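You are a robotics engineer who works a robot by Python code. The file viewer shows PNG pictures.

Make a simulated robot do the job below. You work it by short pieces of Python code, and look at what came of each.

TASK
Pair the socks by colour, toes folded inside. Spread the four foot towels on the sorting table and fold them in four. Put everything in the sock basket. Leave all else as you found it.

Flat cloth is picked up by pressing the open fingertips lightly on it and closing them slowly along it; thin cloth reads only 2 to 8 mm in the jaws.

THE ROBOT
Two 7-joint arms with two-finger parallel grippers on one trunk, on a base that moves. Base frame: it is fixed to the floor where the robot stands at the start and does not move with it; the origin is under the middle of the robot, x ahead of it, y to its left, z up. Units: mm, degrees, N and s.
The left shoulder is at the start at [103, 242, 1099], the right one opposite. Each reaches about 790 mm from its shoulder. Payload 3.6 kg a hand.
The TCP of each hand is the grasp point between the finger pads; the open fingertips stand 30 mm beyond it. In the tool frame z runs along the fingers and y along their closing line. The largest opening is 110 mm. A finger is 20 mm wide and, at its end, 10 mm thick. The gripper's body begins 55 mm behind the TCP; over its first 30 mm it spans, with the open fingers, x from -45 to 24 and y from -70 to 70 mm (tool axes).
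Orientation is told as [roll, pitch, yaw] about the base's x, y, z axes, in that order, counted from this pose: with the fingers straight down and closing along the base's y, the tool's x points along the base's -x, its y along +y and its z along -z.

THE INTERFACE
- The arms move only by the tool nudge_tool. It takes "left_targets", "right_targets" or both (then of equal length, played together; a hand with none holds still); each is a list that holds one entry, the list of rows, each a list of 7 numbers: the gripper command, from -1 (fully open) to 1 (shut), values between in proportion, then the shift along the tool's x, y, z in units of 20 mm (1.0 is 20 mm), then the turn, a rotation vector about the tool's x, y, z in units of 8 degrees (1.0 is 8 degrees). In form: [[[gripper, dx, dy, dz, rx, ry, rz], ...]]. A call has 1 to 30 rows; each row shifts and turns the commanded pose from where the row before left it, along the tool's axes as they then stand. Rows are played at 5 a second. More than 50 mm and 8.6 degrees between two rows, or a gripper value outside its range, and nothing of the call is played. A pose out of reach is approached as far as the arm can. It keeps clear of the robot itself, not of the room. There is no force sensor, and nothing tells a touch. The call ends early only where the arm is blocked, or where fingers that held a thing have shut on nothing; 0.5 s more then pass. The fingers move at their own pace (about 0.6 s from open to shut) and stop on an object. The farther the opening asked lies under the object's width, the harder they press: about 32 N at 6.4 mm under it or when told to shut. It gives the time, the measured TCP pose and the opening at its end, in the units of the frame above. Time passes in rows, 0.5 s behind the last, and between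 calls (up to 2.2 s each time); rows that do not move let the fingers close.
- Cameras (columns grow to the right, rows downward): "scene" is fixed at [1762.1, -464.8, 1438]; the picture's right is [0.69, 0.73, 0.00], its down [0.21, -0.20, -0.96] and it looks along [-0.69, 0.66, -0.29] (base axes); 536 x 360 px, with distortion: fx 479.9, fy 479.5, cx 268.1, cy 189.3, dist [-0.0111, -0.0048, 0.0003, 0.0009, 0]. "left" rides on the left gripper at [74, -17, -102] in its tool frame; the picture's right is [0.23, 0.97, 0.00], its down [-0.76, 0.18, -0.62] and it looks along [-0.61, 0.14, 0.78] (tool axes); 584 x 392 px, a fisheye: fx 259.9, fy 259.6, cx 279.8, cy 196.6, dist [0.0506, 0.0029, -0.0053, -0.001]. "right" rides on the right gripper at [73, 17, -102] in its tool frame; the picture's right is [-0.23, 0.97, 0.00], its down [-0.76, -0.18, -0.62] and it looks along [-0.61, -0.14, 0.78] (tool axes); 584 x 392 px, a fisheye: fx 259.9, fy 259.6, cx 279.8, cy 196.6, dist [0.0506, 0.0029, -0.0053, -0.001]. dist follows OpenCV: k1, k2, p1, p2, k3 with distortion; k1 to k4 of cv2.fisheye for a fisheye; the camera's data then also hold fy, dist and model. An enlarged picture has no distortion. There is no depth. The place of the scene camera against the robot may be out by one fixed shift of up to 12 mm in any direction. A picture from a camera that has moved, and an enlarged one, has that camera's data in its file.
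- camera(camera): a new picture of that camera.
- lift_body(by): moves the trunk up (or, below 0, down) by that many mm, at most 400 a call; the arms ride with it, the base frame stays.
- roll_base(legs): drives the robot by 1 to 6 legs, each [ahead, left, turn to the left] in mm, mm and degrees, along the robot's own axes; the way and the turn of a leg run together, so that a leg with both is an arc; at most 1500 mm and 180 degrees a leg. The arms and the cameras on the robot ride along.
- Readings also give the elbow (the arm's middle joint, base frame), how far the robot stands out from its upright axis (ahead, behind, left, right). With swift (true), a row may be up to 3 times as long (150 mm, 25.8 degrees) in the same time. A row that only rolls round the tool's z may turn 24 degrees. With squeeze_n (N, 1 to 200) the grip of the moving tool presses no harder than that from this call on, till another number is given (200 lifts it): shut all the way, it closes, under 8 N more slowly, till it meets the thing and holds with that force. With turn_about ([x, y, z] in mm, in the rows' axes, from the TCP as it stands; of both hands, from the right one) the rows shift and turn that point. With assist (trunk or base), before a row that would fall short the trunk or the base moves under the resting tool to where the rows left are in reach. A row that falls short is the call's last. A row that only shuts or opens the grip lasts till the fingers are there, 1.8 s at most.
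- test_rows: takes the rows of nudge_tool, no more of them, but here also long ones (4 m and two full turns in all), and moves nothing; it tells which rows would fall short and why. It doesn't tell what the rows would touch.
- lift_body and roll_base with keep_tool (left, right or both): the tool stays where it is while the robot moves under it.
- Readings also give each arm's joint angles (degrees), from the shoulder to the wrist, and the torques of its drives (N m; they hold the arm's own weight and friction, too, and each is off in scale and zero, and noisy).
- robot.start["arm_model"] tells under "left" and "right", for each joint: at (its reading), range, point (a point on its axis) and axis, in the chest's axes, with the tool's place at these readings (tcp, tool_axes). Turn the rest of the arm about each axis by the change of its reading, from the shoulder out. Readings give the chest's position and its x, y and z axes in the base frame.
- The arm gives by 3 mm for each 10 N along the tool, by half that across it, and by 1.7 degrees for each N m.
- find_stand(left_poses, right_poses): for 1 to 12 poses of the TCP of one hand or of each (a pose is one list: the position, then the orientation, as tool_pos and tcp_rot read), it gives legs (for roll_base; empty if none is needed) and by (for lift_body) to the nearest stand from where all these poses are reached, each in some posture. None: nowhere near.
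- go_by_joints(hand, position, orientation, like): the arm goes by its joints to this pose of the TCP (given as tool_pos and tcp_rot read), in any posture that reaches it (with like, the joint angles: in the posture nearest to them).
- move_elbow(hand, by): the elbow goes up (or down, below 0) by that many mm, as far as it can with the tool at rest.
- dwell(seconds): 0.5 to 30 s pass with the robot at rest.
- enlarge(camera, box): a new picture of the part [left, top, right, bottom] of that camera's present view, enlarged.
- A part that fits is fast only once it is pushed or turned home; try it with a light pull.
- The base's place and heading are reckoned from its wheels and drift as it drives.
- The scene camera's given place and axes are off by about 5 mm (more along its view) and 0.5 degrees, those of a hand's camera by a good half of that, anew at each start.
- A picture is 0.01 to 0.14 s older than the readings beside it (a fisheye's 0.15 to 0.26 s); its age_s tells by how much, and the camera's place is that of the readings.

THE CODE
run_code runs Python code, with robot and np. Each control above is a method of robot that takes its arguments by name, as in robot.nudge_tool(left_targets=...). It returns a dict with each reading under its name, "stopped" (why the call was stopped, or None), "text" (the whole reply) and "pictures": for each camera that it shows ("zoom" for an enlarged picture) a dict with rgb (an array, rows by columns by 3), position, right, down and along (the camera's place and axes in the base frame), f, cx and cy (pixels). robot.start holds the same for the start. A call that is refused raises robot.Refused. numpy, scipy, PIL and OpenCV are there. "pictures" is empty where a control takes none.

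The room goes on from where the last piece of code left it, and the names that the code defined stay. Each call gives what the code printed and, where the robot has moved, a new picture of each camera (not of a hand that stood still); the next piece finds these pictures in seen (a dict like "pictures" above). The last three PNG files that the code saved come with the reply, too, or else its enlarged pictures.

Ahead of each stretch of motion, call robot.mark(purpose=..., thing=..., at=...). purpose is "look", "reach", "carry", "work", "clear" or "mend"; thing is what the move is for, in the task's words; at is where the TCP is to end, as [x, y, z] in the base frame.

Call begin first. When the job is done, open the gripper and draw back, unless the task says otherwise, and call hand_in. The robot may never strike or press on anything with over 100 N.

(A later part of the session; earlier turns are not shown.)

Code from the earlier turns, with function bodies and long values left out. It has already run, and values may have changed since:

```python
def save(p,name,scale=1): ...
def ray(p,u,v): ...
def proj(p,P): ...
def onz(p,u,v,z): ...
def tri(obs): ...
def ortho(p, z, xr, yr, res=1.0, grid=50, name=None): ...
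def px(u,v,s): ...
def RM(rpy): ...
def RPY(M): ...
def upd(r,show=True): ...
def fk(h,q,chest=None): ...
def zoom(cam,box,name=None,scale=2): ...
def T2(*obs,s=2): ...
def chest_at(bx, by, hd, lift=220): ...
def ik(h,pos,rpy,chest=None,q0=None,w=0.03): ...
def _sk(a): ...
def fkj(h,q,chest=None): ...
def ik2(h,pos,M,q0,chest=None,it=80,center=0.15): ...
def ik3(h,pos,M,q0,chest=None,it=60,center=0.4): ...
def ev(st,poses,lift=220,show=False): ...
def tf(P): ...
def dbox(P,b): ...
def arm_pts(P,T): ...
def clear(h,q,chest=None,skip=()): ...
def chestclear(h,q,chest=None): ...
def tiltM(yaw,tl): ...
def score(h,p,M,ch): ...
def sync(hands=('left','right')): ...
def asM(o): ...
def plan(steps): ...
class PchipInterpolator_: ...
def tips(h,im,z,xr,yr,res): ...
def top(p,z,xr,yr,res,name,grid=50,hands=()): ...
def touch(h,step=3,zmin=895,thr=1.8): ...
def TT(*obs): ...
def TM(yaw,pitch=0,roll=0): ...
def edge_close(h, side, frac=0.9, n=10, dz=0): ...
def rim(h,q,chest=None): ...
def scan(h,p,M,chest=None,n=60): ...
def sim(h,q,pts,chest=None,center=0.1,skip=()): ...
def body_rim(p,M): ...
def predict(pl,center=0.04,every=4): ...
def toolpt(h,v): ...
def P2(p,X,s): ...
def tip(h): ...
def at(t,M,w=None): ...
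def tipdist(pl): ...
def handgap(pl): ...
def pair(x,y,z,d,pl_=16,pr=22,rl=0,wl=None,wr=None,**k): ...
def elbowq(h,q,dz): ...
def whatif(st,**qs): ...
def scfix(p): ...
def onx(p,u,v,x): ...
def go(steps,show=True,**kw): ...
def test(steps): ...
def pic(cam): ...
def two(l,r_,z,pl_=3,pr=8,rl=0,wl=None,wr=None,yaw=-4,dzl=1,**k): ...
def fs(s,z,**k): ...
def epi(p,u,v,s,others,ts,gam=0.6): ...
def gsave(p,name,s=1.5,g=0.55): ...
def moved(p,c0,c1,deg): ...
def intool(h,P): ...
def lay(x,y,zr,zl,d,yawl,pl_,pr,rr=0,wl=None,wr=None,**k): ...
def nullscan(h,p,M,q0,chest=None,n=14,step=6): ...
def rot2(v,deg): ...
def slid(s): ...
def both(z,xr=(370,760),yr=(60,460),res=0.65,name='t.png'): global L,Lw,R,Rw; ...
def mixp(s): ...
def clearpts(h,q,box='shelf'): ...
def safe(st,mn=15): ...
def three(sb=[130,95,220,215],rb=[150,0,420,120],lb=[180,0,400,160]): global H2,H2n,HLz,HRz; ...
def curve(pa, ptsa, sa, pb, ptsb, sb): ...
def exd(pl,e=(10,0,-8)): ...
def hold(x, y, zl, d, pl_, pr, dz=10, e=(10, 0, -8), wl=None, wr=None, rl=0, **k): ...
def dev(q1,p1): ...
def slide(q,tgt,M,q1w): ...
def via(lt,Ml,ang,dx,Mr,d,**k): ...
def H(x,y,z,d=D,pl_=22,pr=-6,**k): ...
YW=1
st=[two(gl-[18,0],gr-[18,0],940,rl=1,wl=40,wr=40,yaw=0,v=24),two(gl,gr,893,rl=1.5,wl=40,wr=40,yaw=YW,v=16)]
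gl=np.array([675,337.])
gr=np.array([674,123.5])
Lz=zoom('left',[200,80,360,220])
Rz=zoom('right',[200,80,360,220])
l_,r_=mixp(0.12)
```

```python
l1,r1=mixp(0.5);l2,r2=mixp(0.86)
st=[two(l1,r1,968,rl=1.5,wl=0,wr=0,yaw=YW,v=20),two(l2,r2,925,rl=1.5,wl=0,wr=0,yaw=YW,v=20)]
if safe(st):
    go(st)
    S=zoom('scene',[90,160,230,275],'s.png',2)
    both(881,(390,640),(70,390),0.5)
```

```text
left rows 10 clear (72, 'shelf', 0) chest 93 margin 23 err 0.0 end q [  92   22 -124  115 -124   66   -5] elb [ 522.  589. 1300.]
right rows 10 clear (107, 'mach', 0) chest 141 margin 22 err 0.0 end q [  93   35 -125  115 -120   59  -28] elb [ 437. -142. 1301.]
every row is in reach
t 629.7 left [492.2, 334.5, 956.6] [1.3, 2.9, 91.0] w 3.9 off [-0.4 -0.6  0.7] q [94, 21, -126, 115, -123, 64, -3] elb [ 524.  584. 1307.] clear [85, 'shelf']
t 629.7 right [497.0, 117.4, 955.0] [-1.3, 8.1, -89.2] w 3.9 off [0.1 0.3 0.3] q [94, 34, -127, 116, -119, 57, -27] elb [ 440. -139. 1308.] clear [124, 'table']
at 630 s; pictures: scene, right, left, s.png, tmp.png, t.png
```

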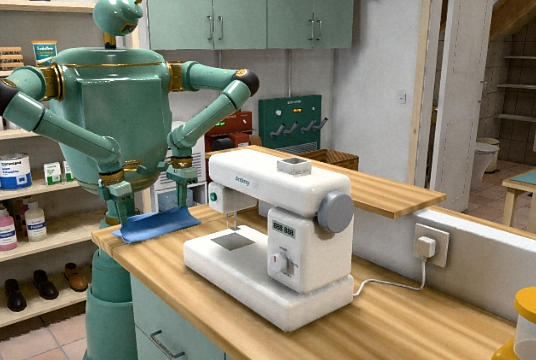

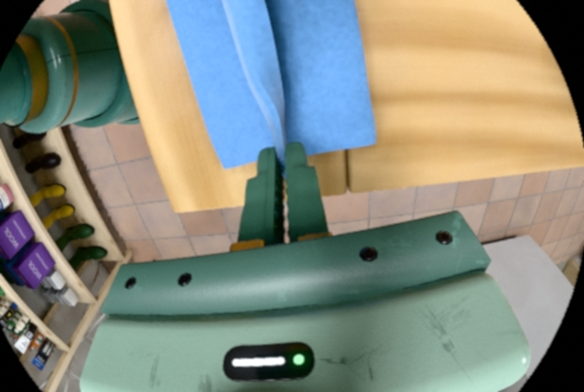

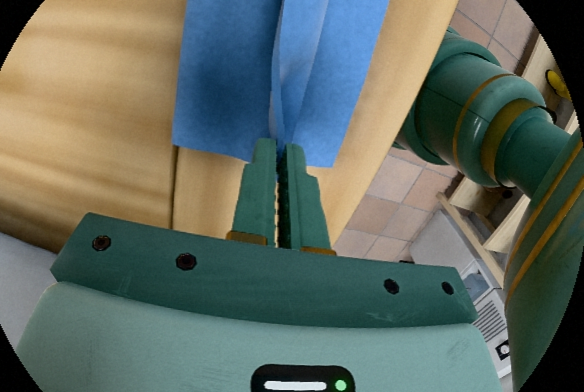

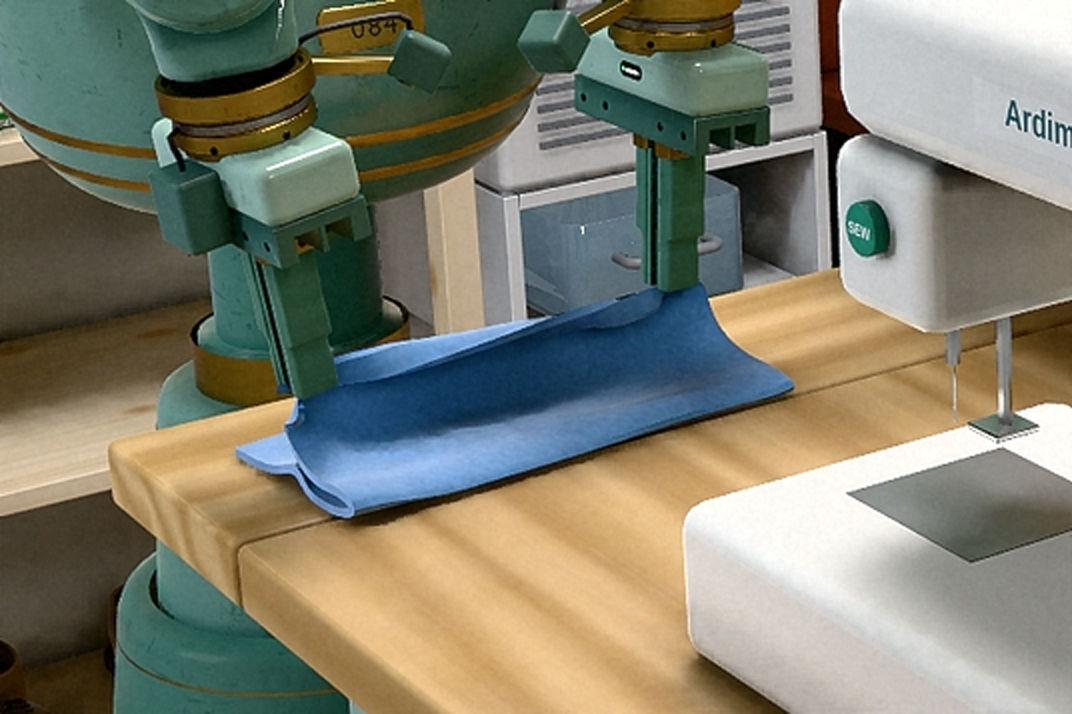

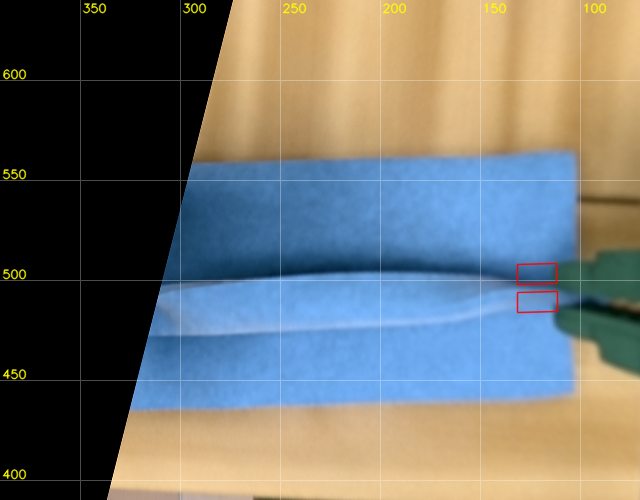

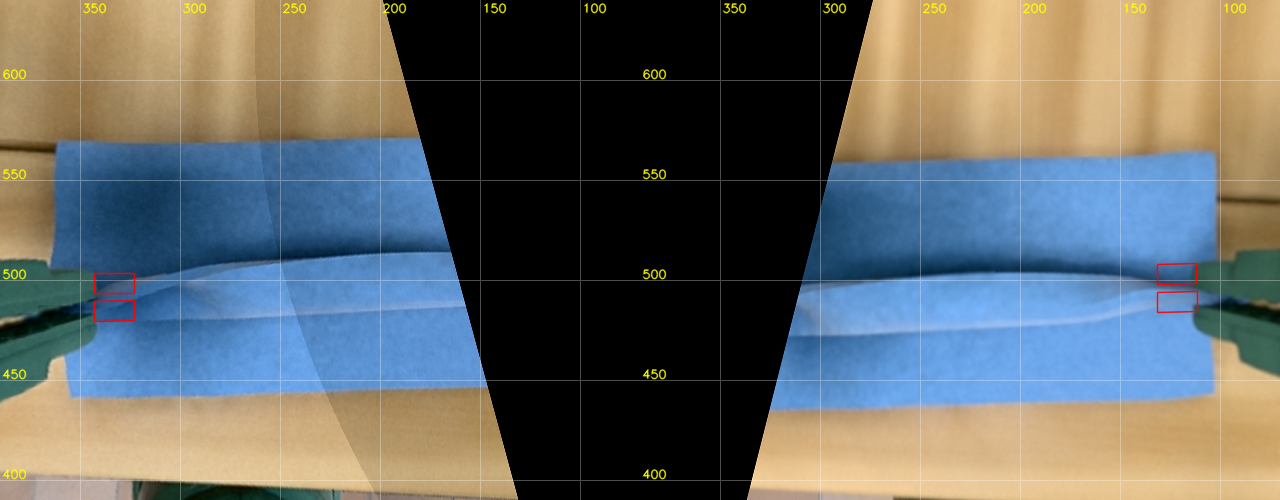

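```python
el=np.array([469,334.5]);er=np.array([475,121.5])
st=[two(el+[5,0],er+[5,0],904,rl=1.5,wl=0,wr=0,yaw=YW,v=12),two(el,er,891,rl=1.5,wl=0,wr=0,yaw=YW,v=10)]
if safe(st):
    go(st)
    S=zoom('scene',[90,160,230,275],'s.png',2)
    both(884,(390,640),(70,390),0.5)
```

```text
left rows 5 clear (61, 'shelf', 5) chest 73 margin 20 err 0.0 end q [  88   20 -127  115 -130   63    1] elb [ 521.  579. 1276.]
right rows 5 clear (89, 'table', 5) chest 124 margin 19 err 0.0 end q [  89   34 -128  115 -126   56  -22] elb [ 437. -138. 1280.]
every row is in reach
t 631.3 left [469.9, 335.4, 922.2] [1.3, 3.0, 91.0] w 3.9 off [ 0.1 -0.7  0.3] q [89, 19, -128, 115, -130, 63, 2] elb [ 523.  577. 1279.] clear [63, 'shelf']
t 631.3 right [476.1, 117.7, 921.9] [-1.3, 8.2, -89.1] w 3.9 off [0.2 0.4 1.2] q [89, 34, -129, 116, -126, 55, -21] elb [ 439. -138. 1283.] clear [91, 'table']
at 631 s; pictures: scene, right, left, s.png, tmp.png, t.png
```

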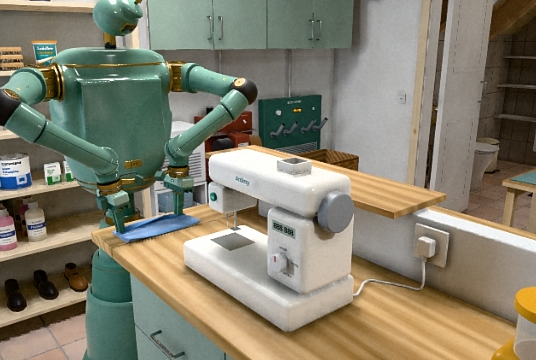

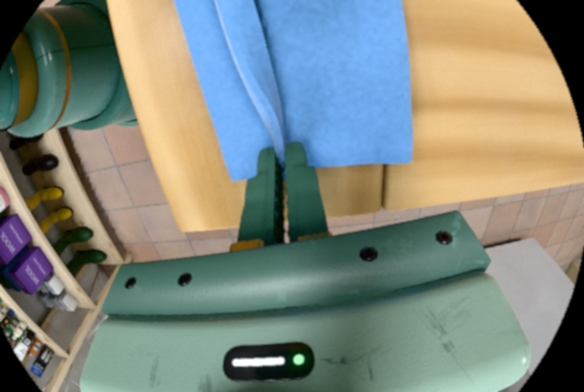

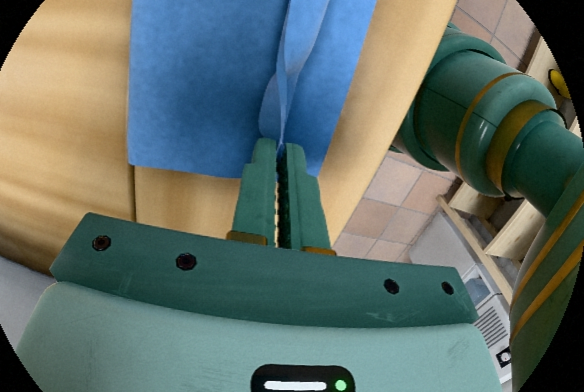

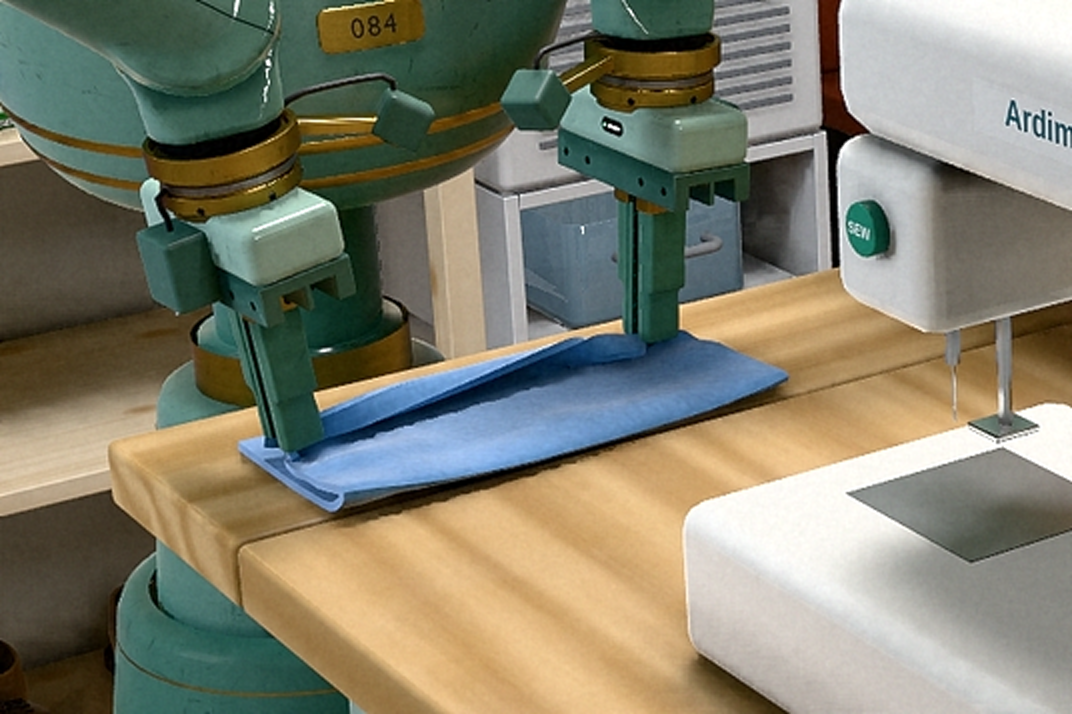

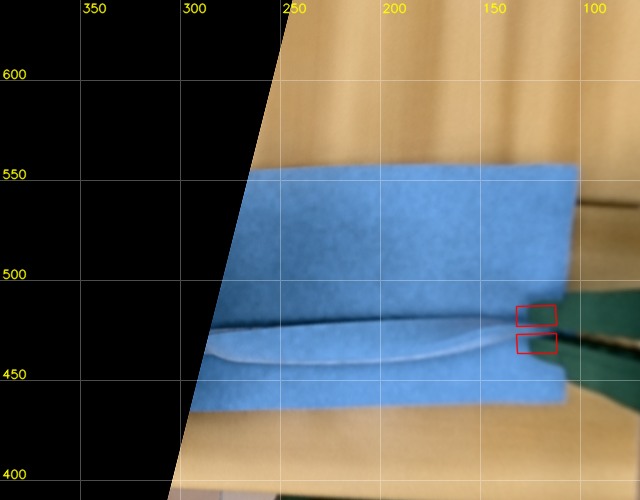

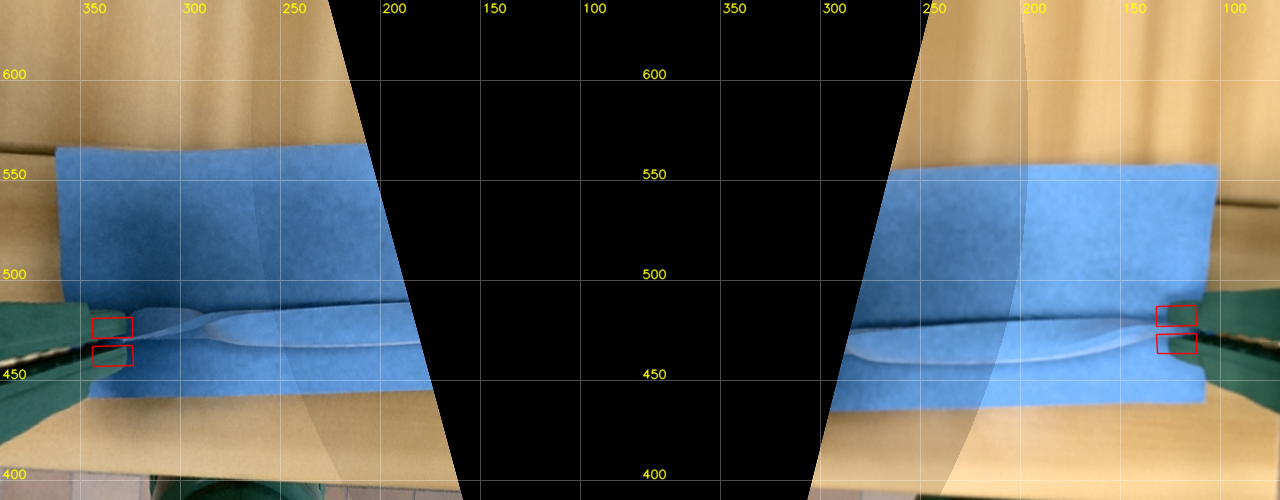

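```python
robot.mark(purpose='clear',thing='blue foot towel',at=[485,230,1000])
st=[two(el-[18,0],er-[18,0],892,rl=1.5,wl=40,wr=40,yaw=YW,n=4),two(el-[20,0],er-[20,0],925,rl=1.5,wl=40,wr=40,yaw=YW,v=18),
    dict(L=at([480,345,985],TM(98,3,0),46),R=at([485,108,970],TM(-72,6,2),41),v=24)]
print(handgap(plan(st)))
if safe(st):
    go(st)
    S=zoom('scene',[90,160,230,275],'s.png',2)
    both(884,(390,640),(70,390),0.5)
```

```text
47.0
left rows 9 clear (62, 'shelf', 0) chest 52 margin 19 err 0.0 end q [ 100   26 -121  125 -123   72    4] elb [ 516.  611. 1338.]
right rows 9 clear (89, 'table', 0) chest 105 margin 18 err 0.0 end q [ 103   37 -129  124 -118   61  -42] elb [ 428. -153. 1345.]
every row is in reach
t 633.6 left [479.8, 346.2, 1015.3] [0.0, 3.0, 97.8] w 46.2 off [ 0.  -0.4  0.3] q [101, 25, -123, 125, -122, 70, 5] elb [ 517.  607. 1346.] clear [78, 'shelf']
t 633.6 right [484.8, 104.3, 999.6] [2.1, 6.1, -71.9] w 40.5 off [-0.2 -0.4 -0.2] q [104, 37, -130, 124, -118, 60, -41] elb [ 429. -152. 1348.] clear [169, 'table']
at 634 s; pictures: scene, right, left, s.png, tmp.png, t.png
```

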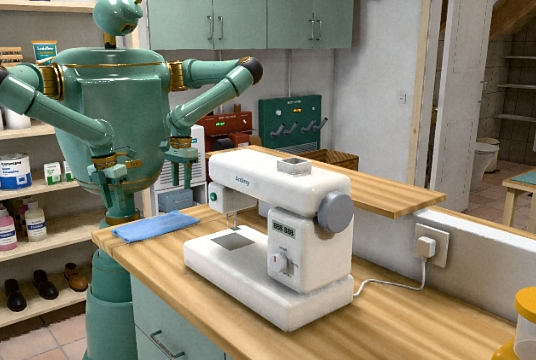

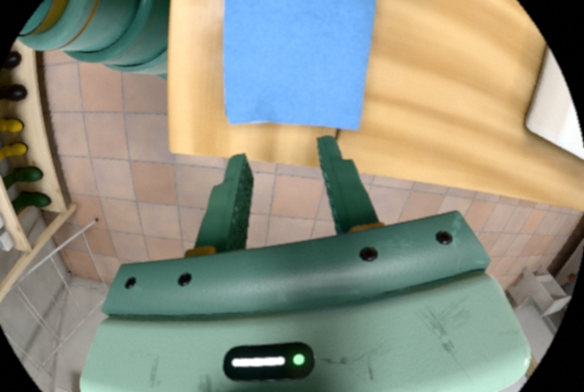

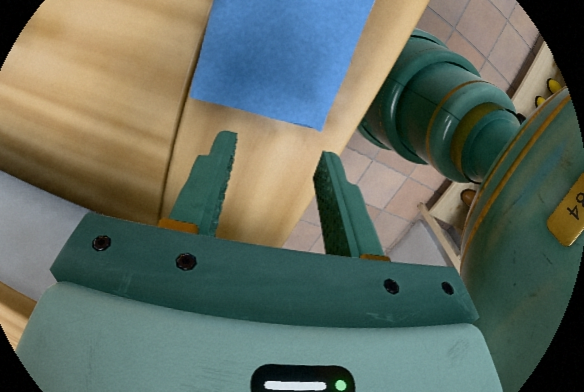

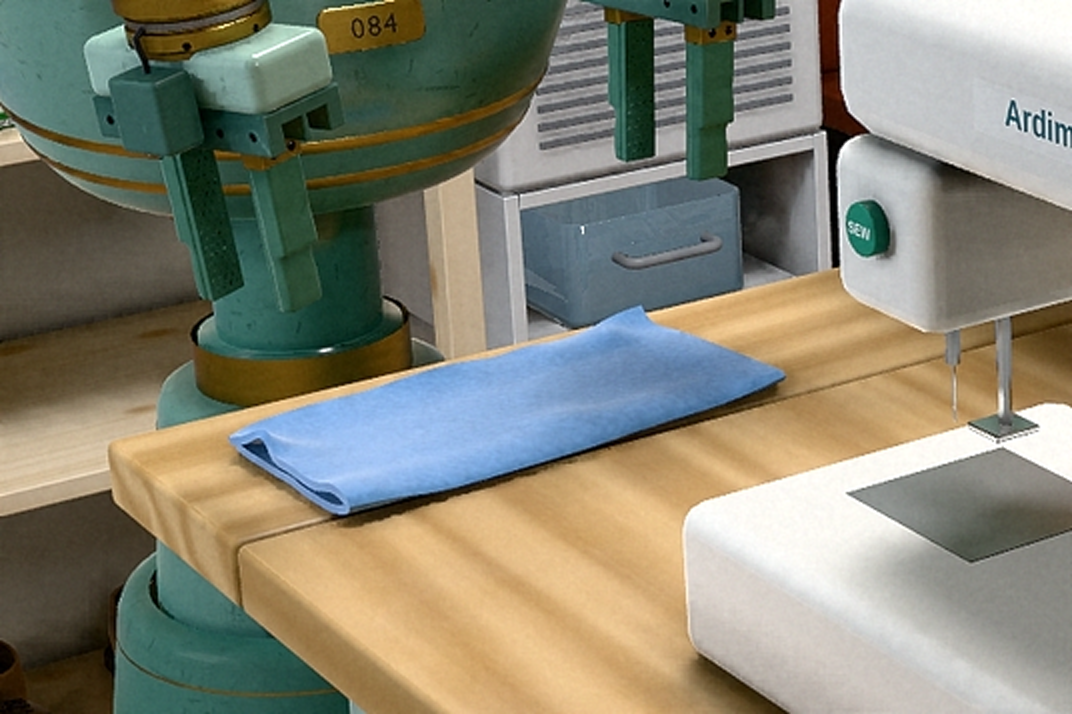

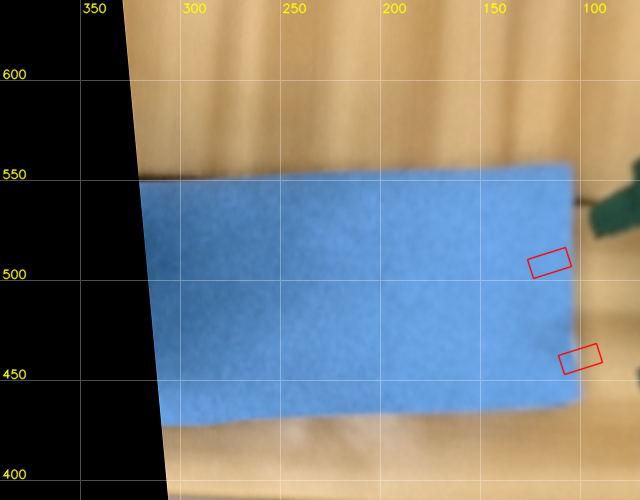

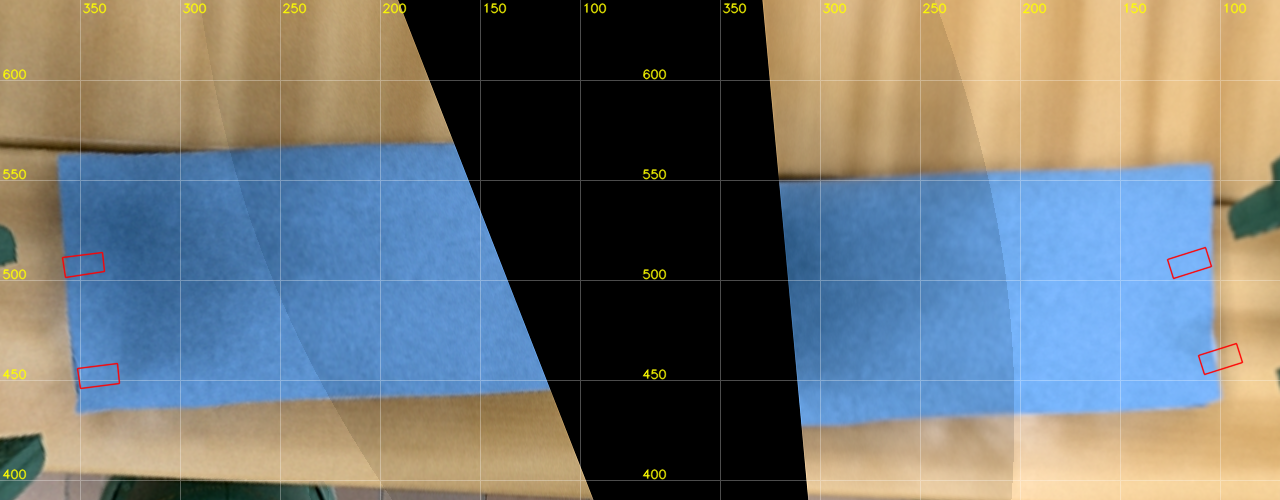

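```python
g=np.array([498,112.5]);Y2=2
robot.mark(purpose='reach',thing='right end of the half-folded blue foot towel',at=[498,108,909])
st=[dict(L=at([505,362,1105],TM(122,3,0),54),R=at([494,110,940],TM(-30,2,7),41),v=28,va=7.5),
    dict(L=at([525,450,1200],TM(150,3,0),62),R=at([g[0],g[1],899],TM(Y2,0,9),41),v=28,va=7.5)]
print(handgap(plan(st)))
if safe(st):
    go(st)
    R=pic('right');save(R,'r.png',1.5)
    top(R,884,(410,590),(50,210),0.25,'t.png',grid=20,hands=('right',))
```

```text
62.0
left rows 11 clear (77, 'shelf', 0) chest 76 margin 16 err 0.0 end q [ 129   51 -110  127 -100   98   16] elb [ 417.  728. 1439.]
right rows 11 clear (93, 'table', 11) chest 97 margin 7 err 0.0 end q [  99   28 -140  113 -116   42 -109] elb [ 454. -116. 1326.]
every row is in reach
t 636.2 left [522.7, 450.4, 1230.6] [-0.1, 3.2, 150.0] w 62.1 off [-0.9 -0.4  0.6] q [130, 50, -110, 127, -99, 98, 16] elb [ 416.  728. 1441.] clear [208, 'shelf']
t 636.2 right [498.7, 107.9, 928.8] [9.3, -0.2, 1.8] w 40.5 off [0.5 0.1 0.2] q [91, 35, -129, 113, -122, 53, -117] elb [ 435. -145. 1291.] clear [93, 'table']
at 636 s; pictures: scene, right, left, r.png, t.png
```

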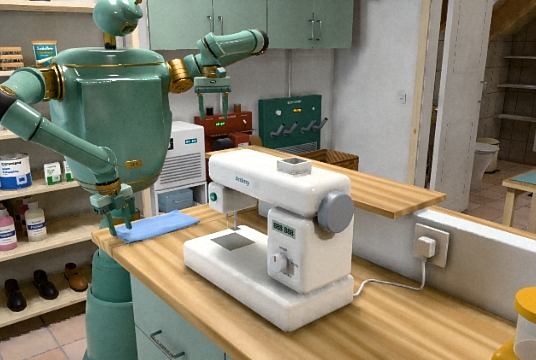

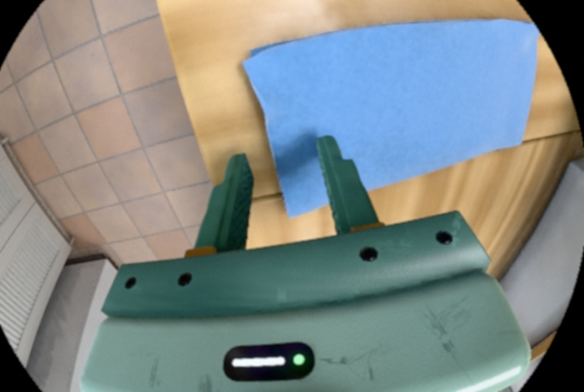

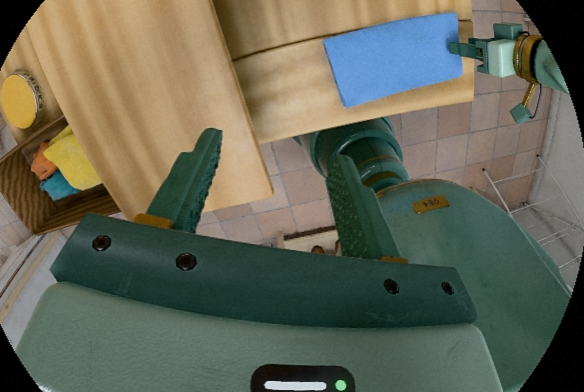

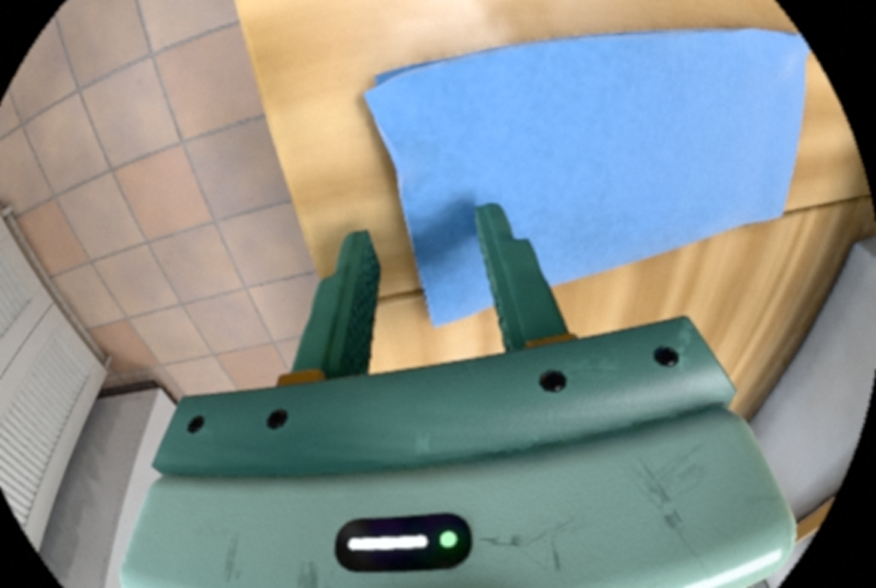

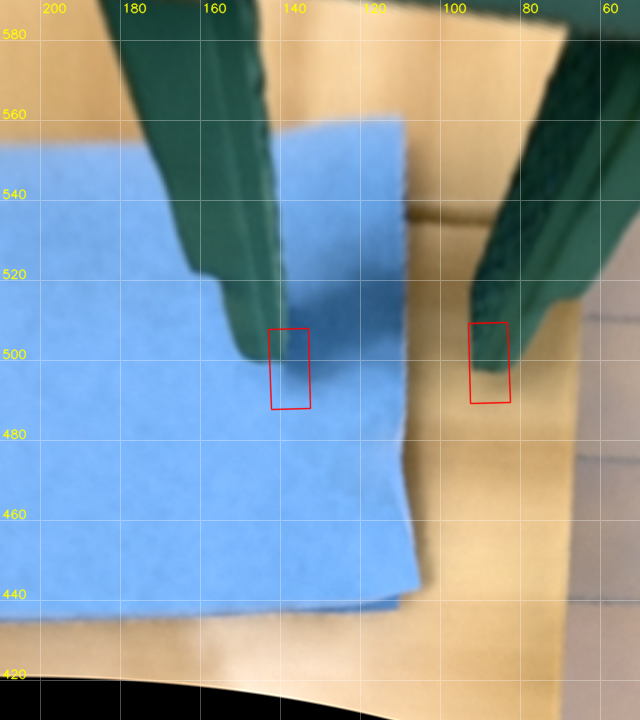

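```python
g=np.array([498,118.5])
go([dict(R=at([g[0],g[1],887],TM(Y2,0,9),41),v=8),dict(R=at([g[0],g[1],878.7],TM(Y2,0,9),41),v=5)])
go([dict(R=edge_close('right',-1,dz=-1.5),n=9),dict(R=(None,None,0),n=2)])
Rz=zoom('right',[190,40,400,240],'z.png',1.5)
S=zoom('scene',[90,190,200,265],'s.png',2)
```

```text
t 637.2 right [498.6, 114.2, 912.0] [9.1, -0.2, 1.7] w 40.5 off [0.4 0.4 3.7] q [88, 33, -129, 111, -123, 52, -115] elb [ 439. -136. 1278.] clear [76, 'table']
t 644.3 right [498.5, 132.1, 911.2] [8.9, -0.3, 1.9] w 6.7 off [ 1.  -0.1  4.4] q [88, 30, -128, 110, -124, 53, -113] elb [ 447. -122. 1274.] clear [76, 'table']
at 644 s; pictures: scene, right, z.png, s.png
```

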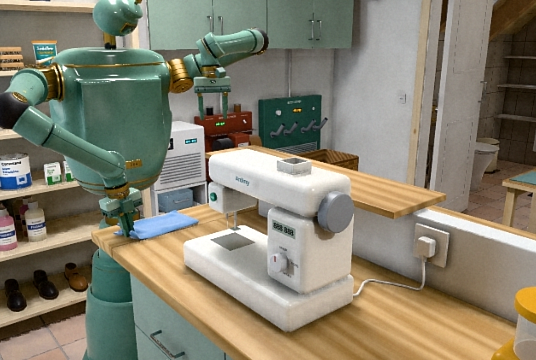

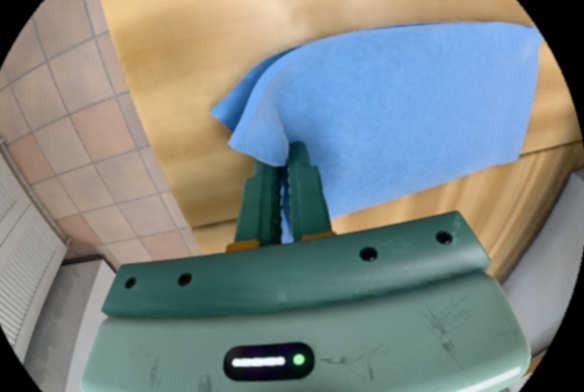

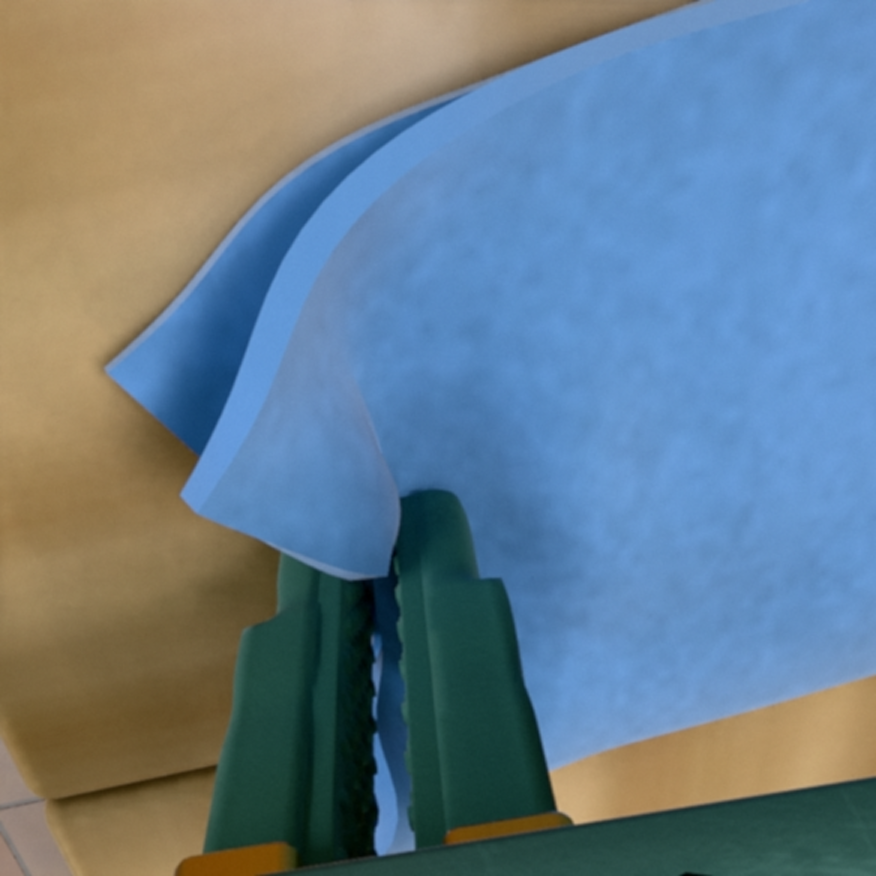

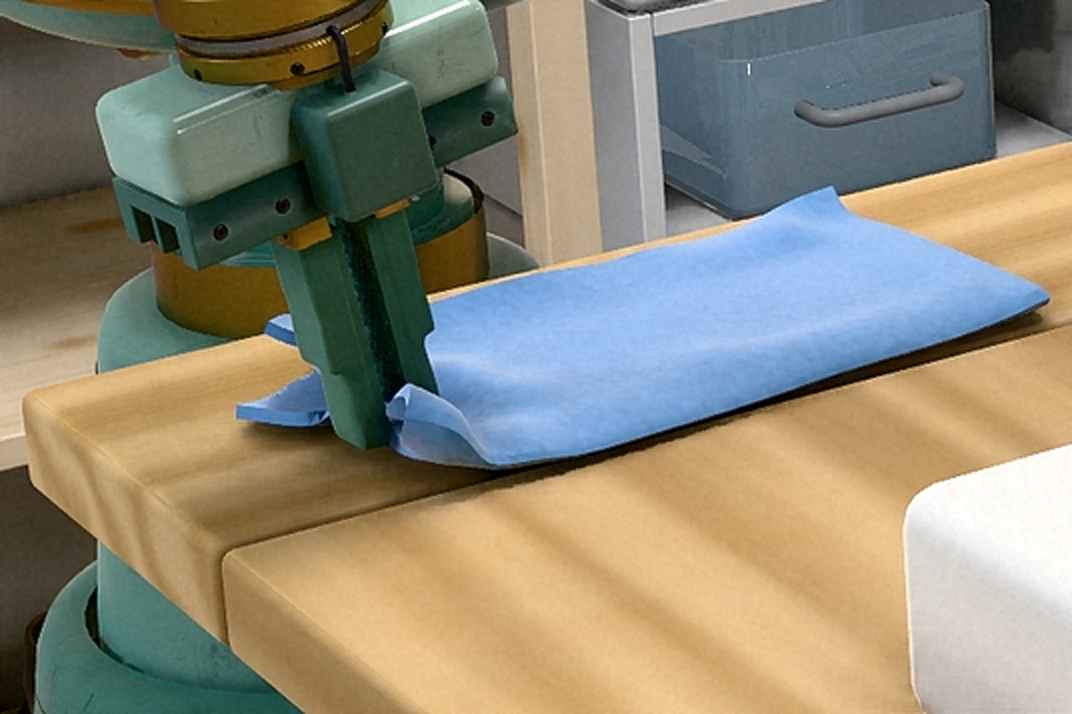

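```python
t0=tip('right').copy();u2=np.array([-np.sin(np.radians(2.6)),np.cos(np.radians(2.6)),0])
def F2(s,z,roll=9,w=0,dx=0,yaw=Y2,**k):
    p=t0+u2*s;return dict(R=at([p[0]+dx,p[1],z],TM(yaw,0,roll),w),**k)
robot.mark(purpose='work',thing='fold the blue foot towel in four',at=[488,325,929])
st=[F2(17,922,v=16),F2(86,968,v=20),F2(160,938,v=18)]
if safe(st):
    go(st)
    R=pic('right');save(R,'r.png',1.5)
    top(R,884,(400,600),(190,400),0.3,'t.png',grid=20,hands=('right',))
    S=zoom('scene',[110,170,220,250],'s.png',2)
```

```text
right rows 13 clear (71, 'table', 0) chest 54 margin 19 err 0.0 end q [  89    7 -116  104 -120   66 -104] elb [ 489.    2. 1282.]
every row is in reach
t 647.3 right [490.1, 292.4, 967.8] [9.0, -0.3, 1.9] w 5.1 off [-0.2  0.3  0.2] q [90, 6, -118, 104, -120, 64, -102] elb [ 491.    5. 1288.] clear [121, 'shelf']
at 647 s; pictures: scene, right, r.png, t.png, s.png
```

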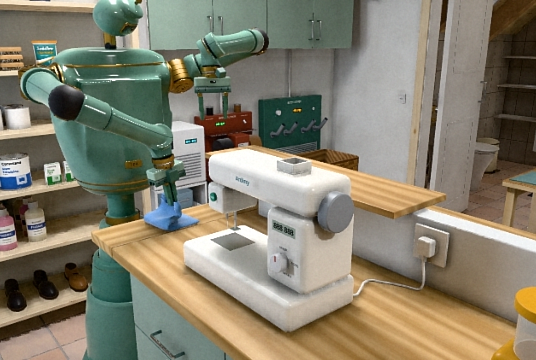

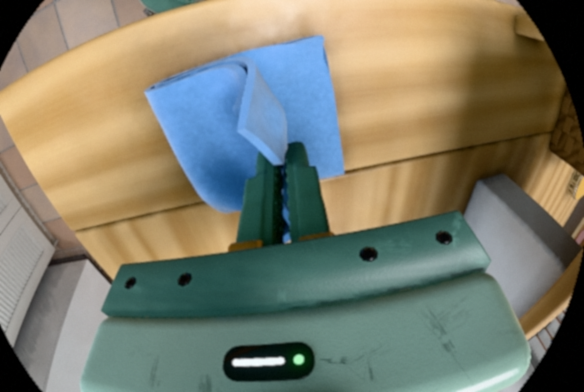

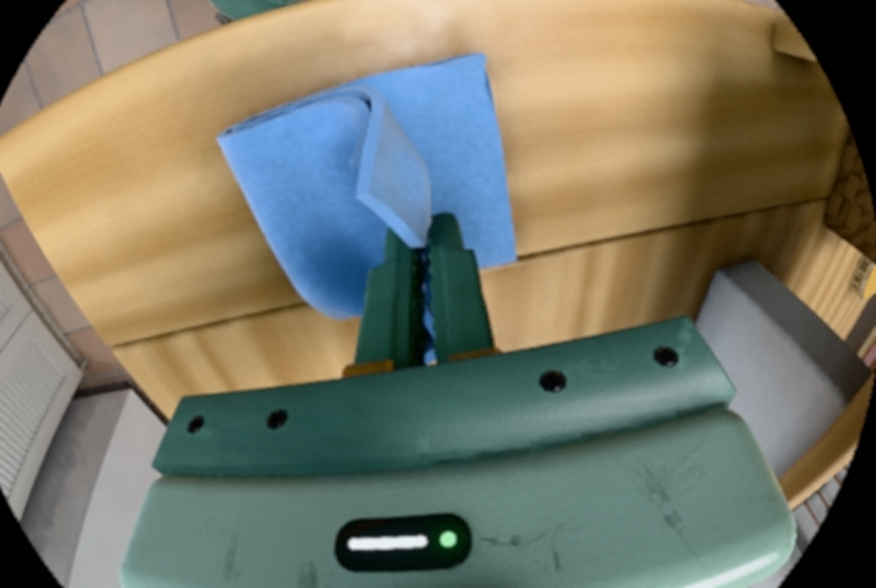

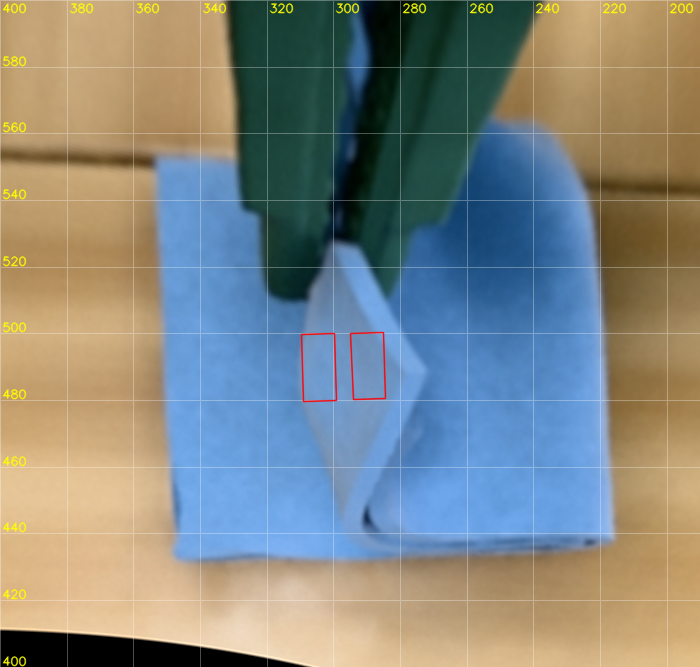

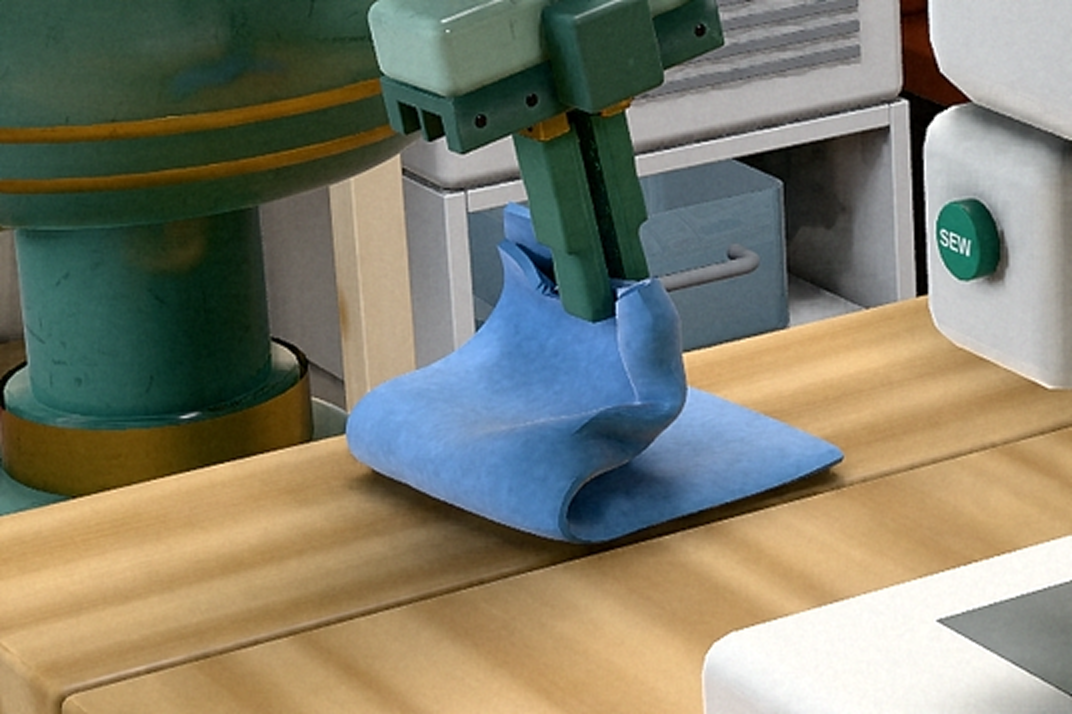

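```python
st=[dict(R=at([492.5,316,917],TM(Y2,0,2),0),v=12),dict(R=at([493,325,899],TM(Y2,0,-4),0),v=10)]
if safe(st):
    go(st)
    R=pic('right');save(R,'r.png',1.5)
    top(R,890,(400,600),(190,400),0.3,'t.png',grid=20,hands=('right',))
    S=zoom('scene',[110,170,220,250],'s.png',2)
```

```text
right rows 6 clear (74, 'shelf', 6) chest 54 margin 13 err 0.0 end q [  86  -10 -122   86 -116   74 -108] elb [ 485.   93. 1268.]
every row is in reach
t 648.8 right [493.0, 327.2, 929.6] [-3.8, -0.2, 2.0] w 5.1 off [0.1 0.1 0.7] q [87, -10, -122, 86, -115, 73, -107] elb [ 486.   93. 1272.] clear [73, 'shelf']
at 649 s; pictures: scene, right, r.png, t.png, s.png
```

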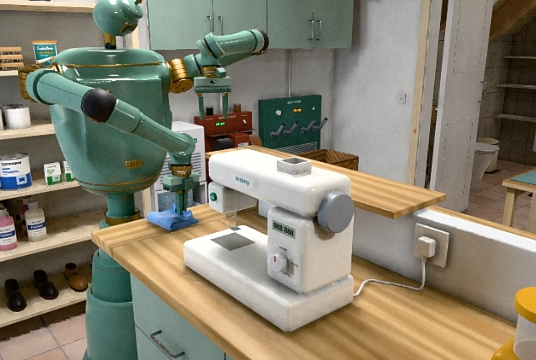

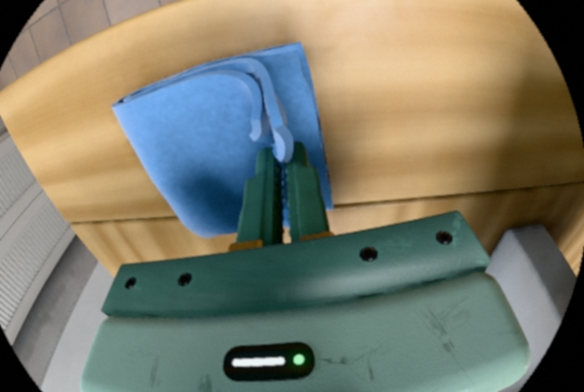

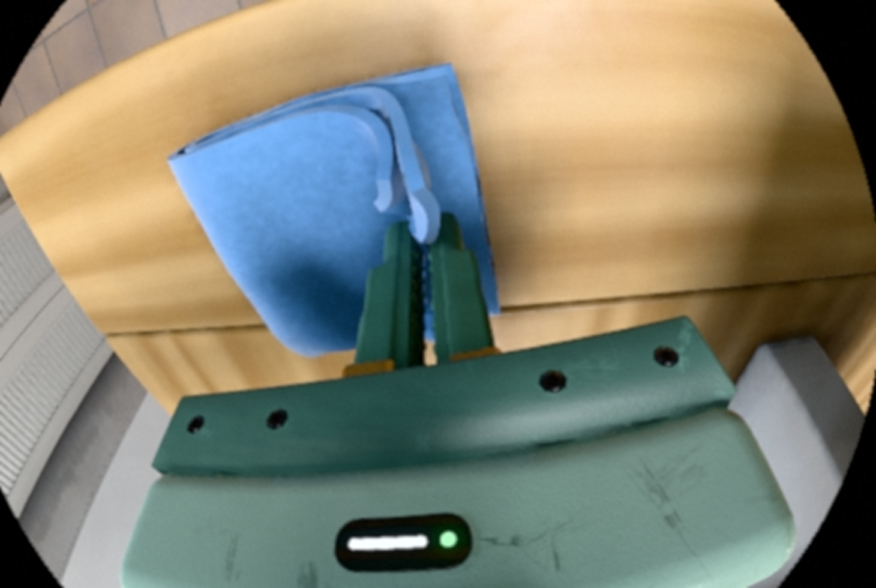

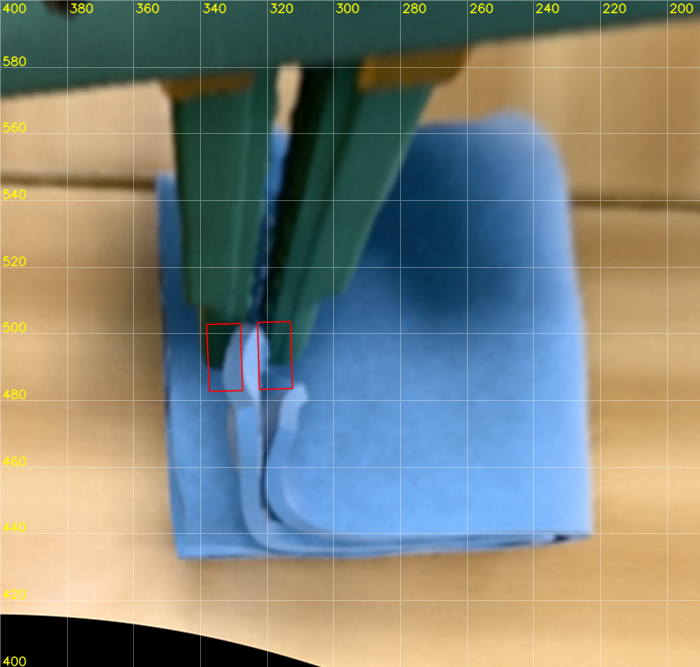

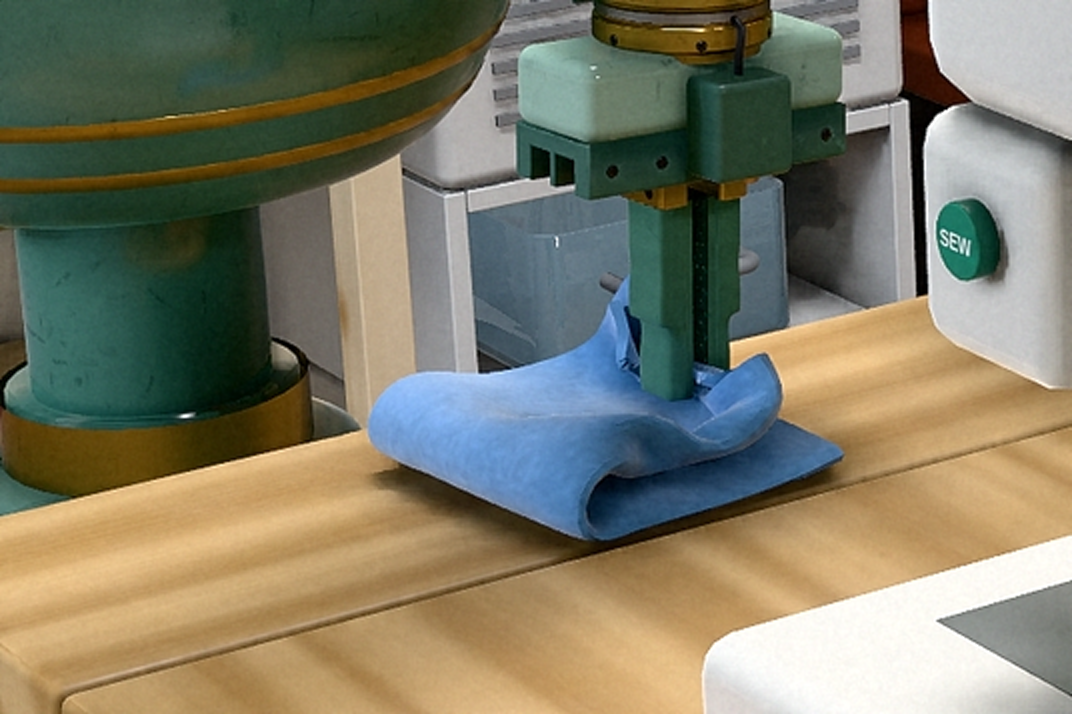

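```python
robot.mark(purpose='clear',thing='blue foot towel',at=[500,120,1090])
st=[dict(R=at([492,346,900],TM(Y2,0,1),46),n=5),dict(R=at([492,348,932],TM(Y2,0,4),46),v=16),dict(R=at([500,285,968],TM(Y2-4,1,6),46),v=26)]
if safe(st):
    go(st)
    R=pic('right');save(R,'r.png',1.5)
    top(R,893,(400,600),(190,400),0.3,'t.png',grid=20,hands=('right',))
    S=zoom('scene',[130,190,220,250],'s.png',2)
```

```text
right rows 10 clear (59, 'shelf', 7) chest 59 margin 13 err 0.0 end q [  93    8 -114  104 -116   71 -104] elb [ 491.   -2. 1305.]
every row is in reach
t 651.3 right [500.9, 281.1, 998.2] [6.2, 0.9, -2.2] w 46.0 off [ 0.5 -0.7  0.4] q [94, 7, -116, 105, -114, 69, -103] elb [ 492.   -0. 1313.] clear [129, 'shelf']
at 651 s; pictures: scene, right, r.png, t.png, s.png
```

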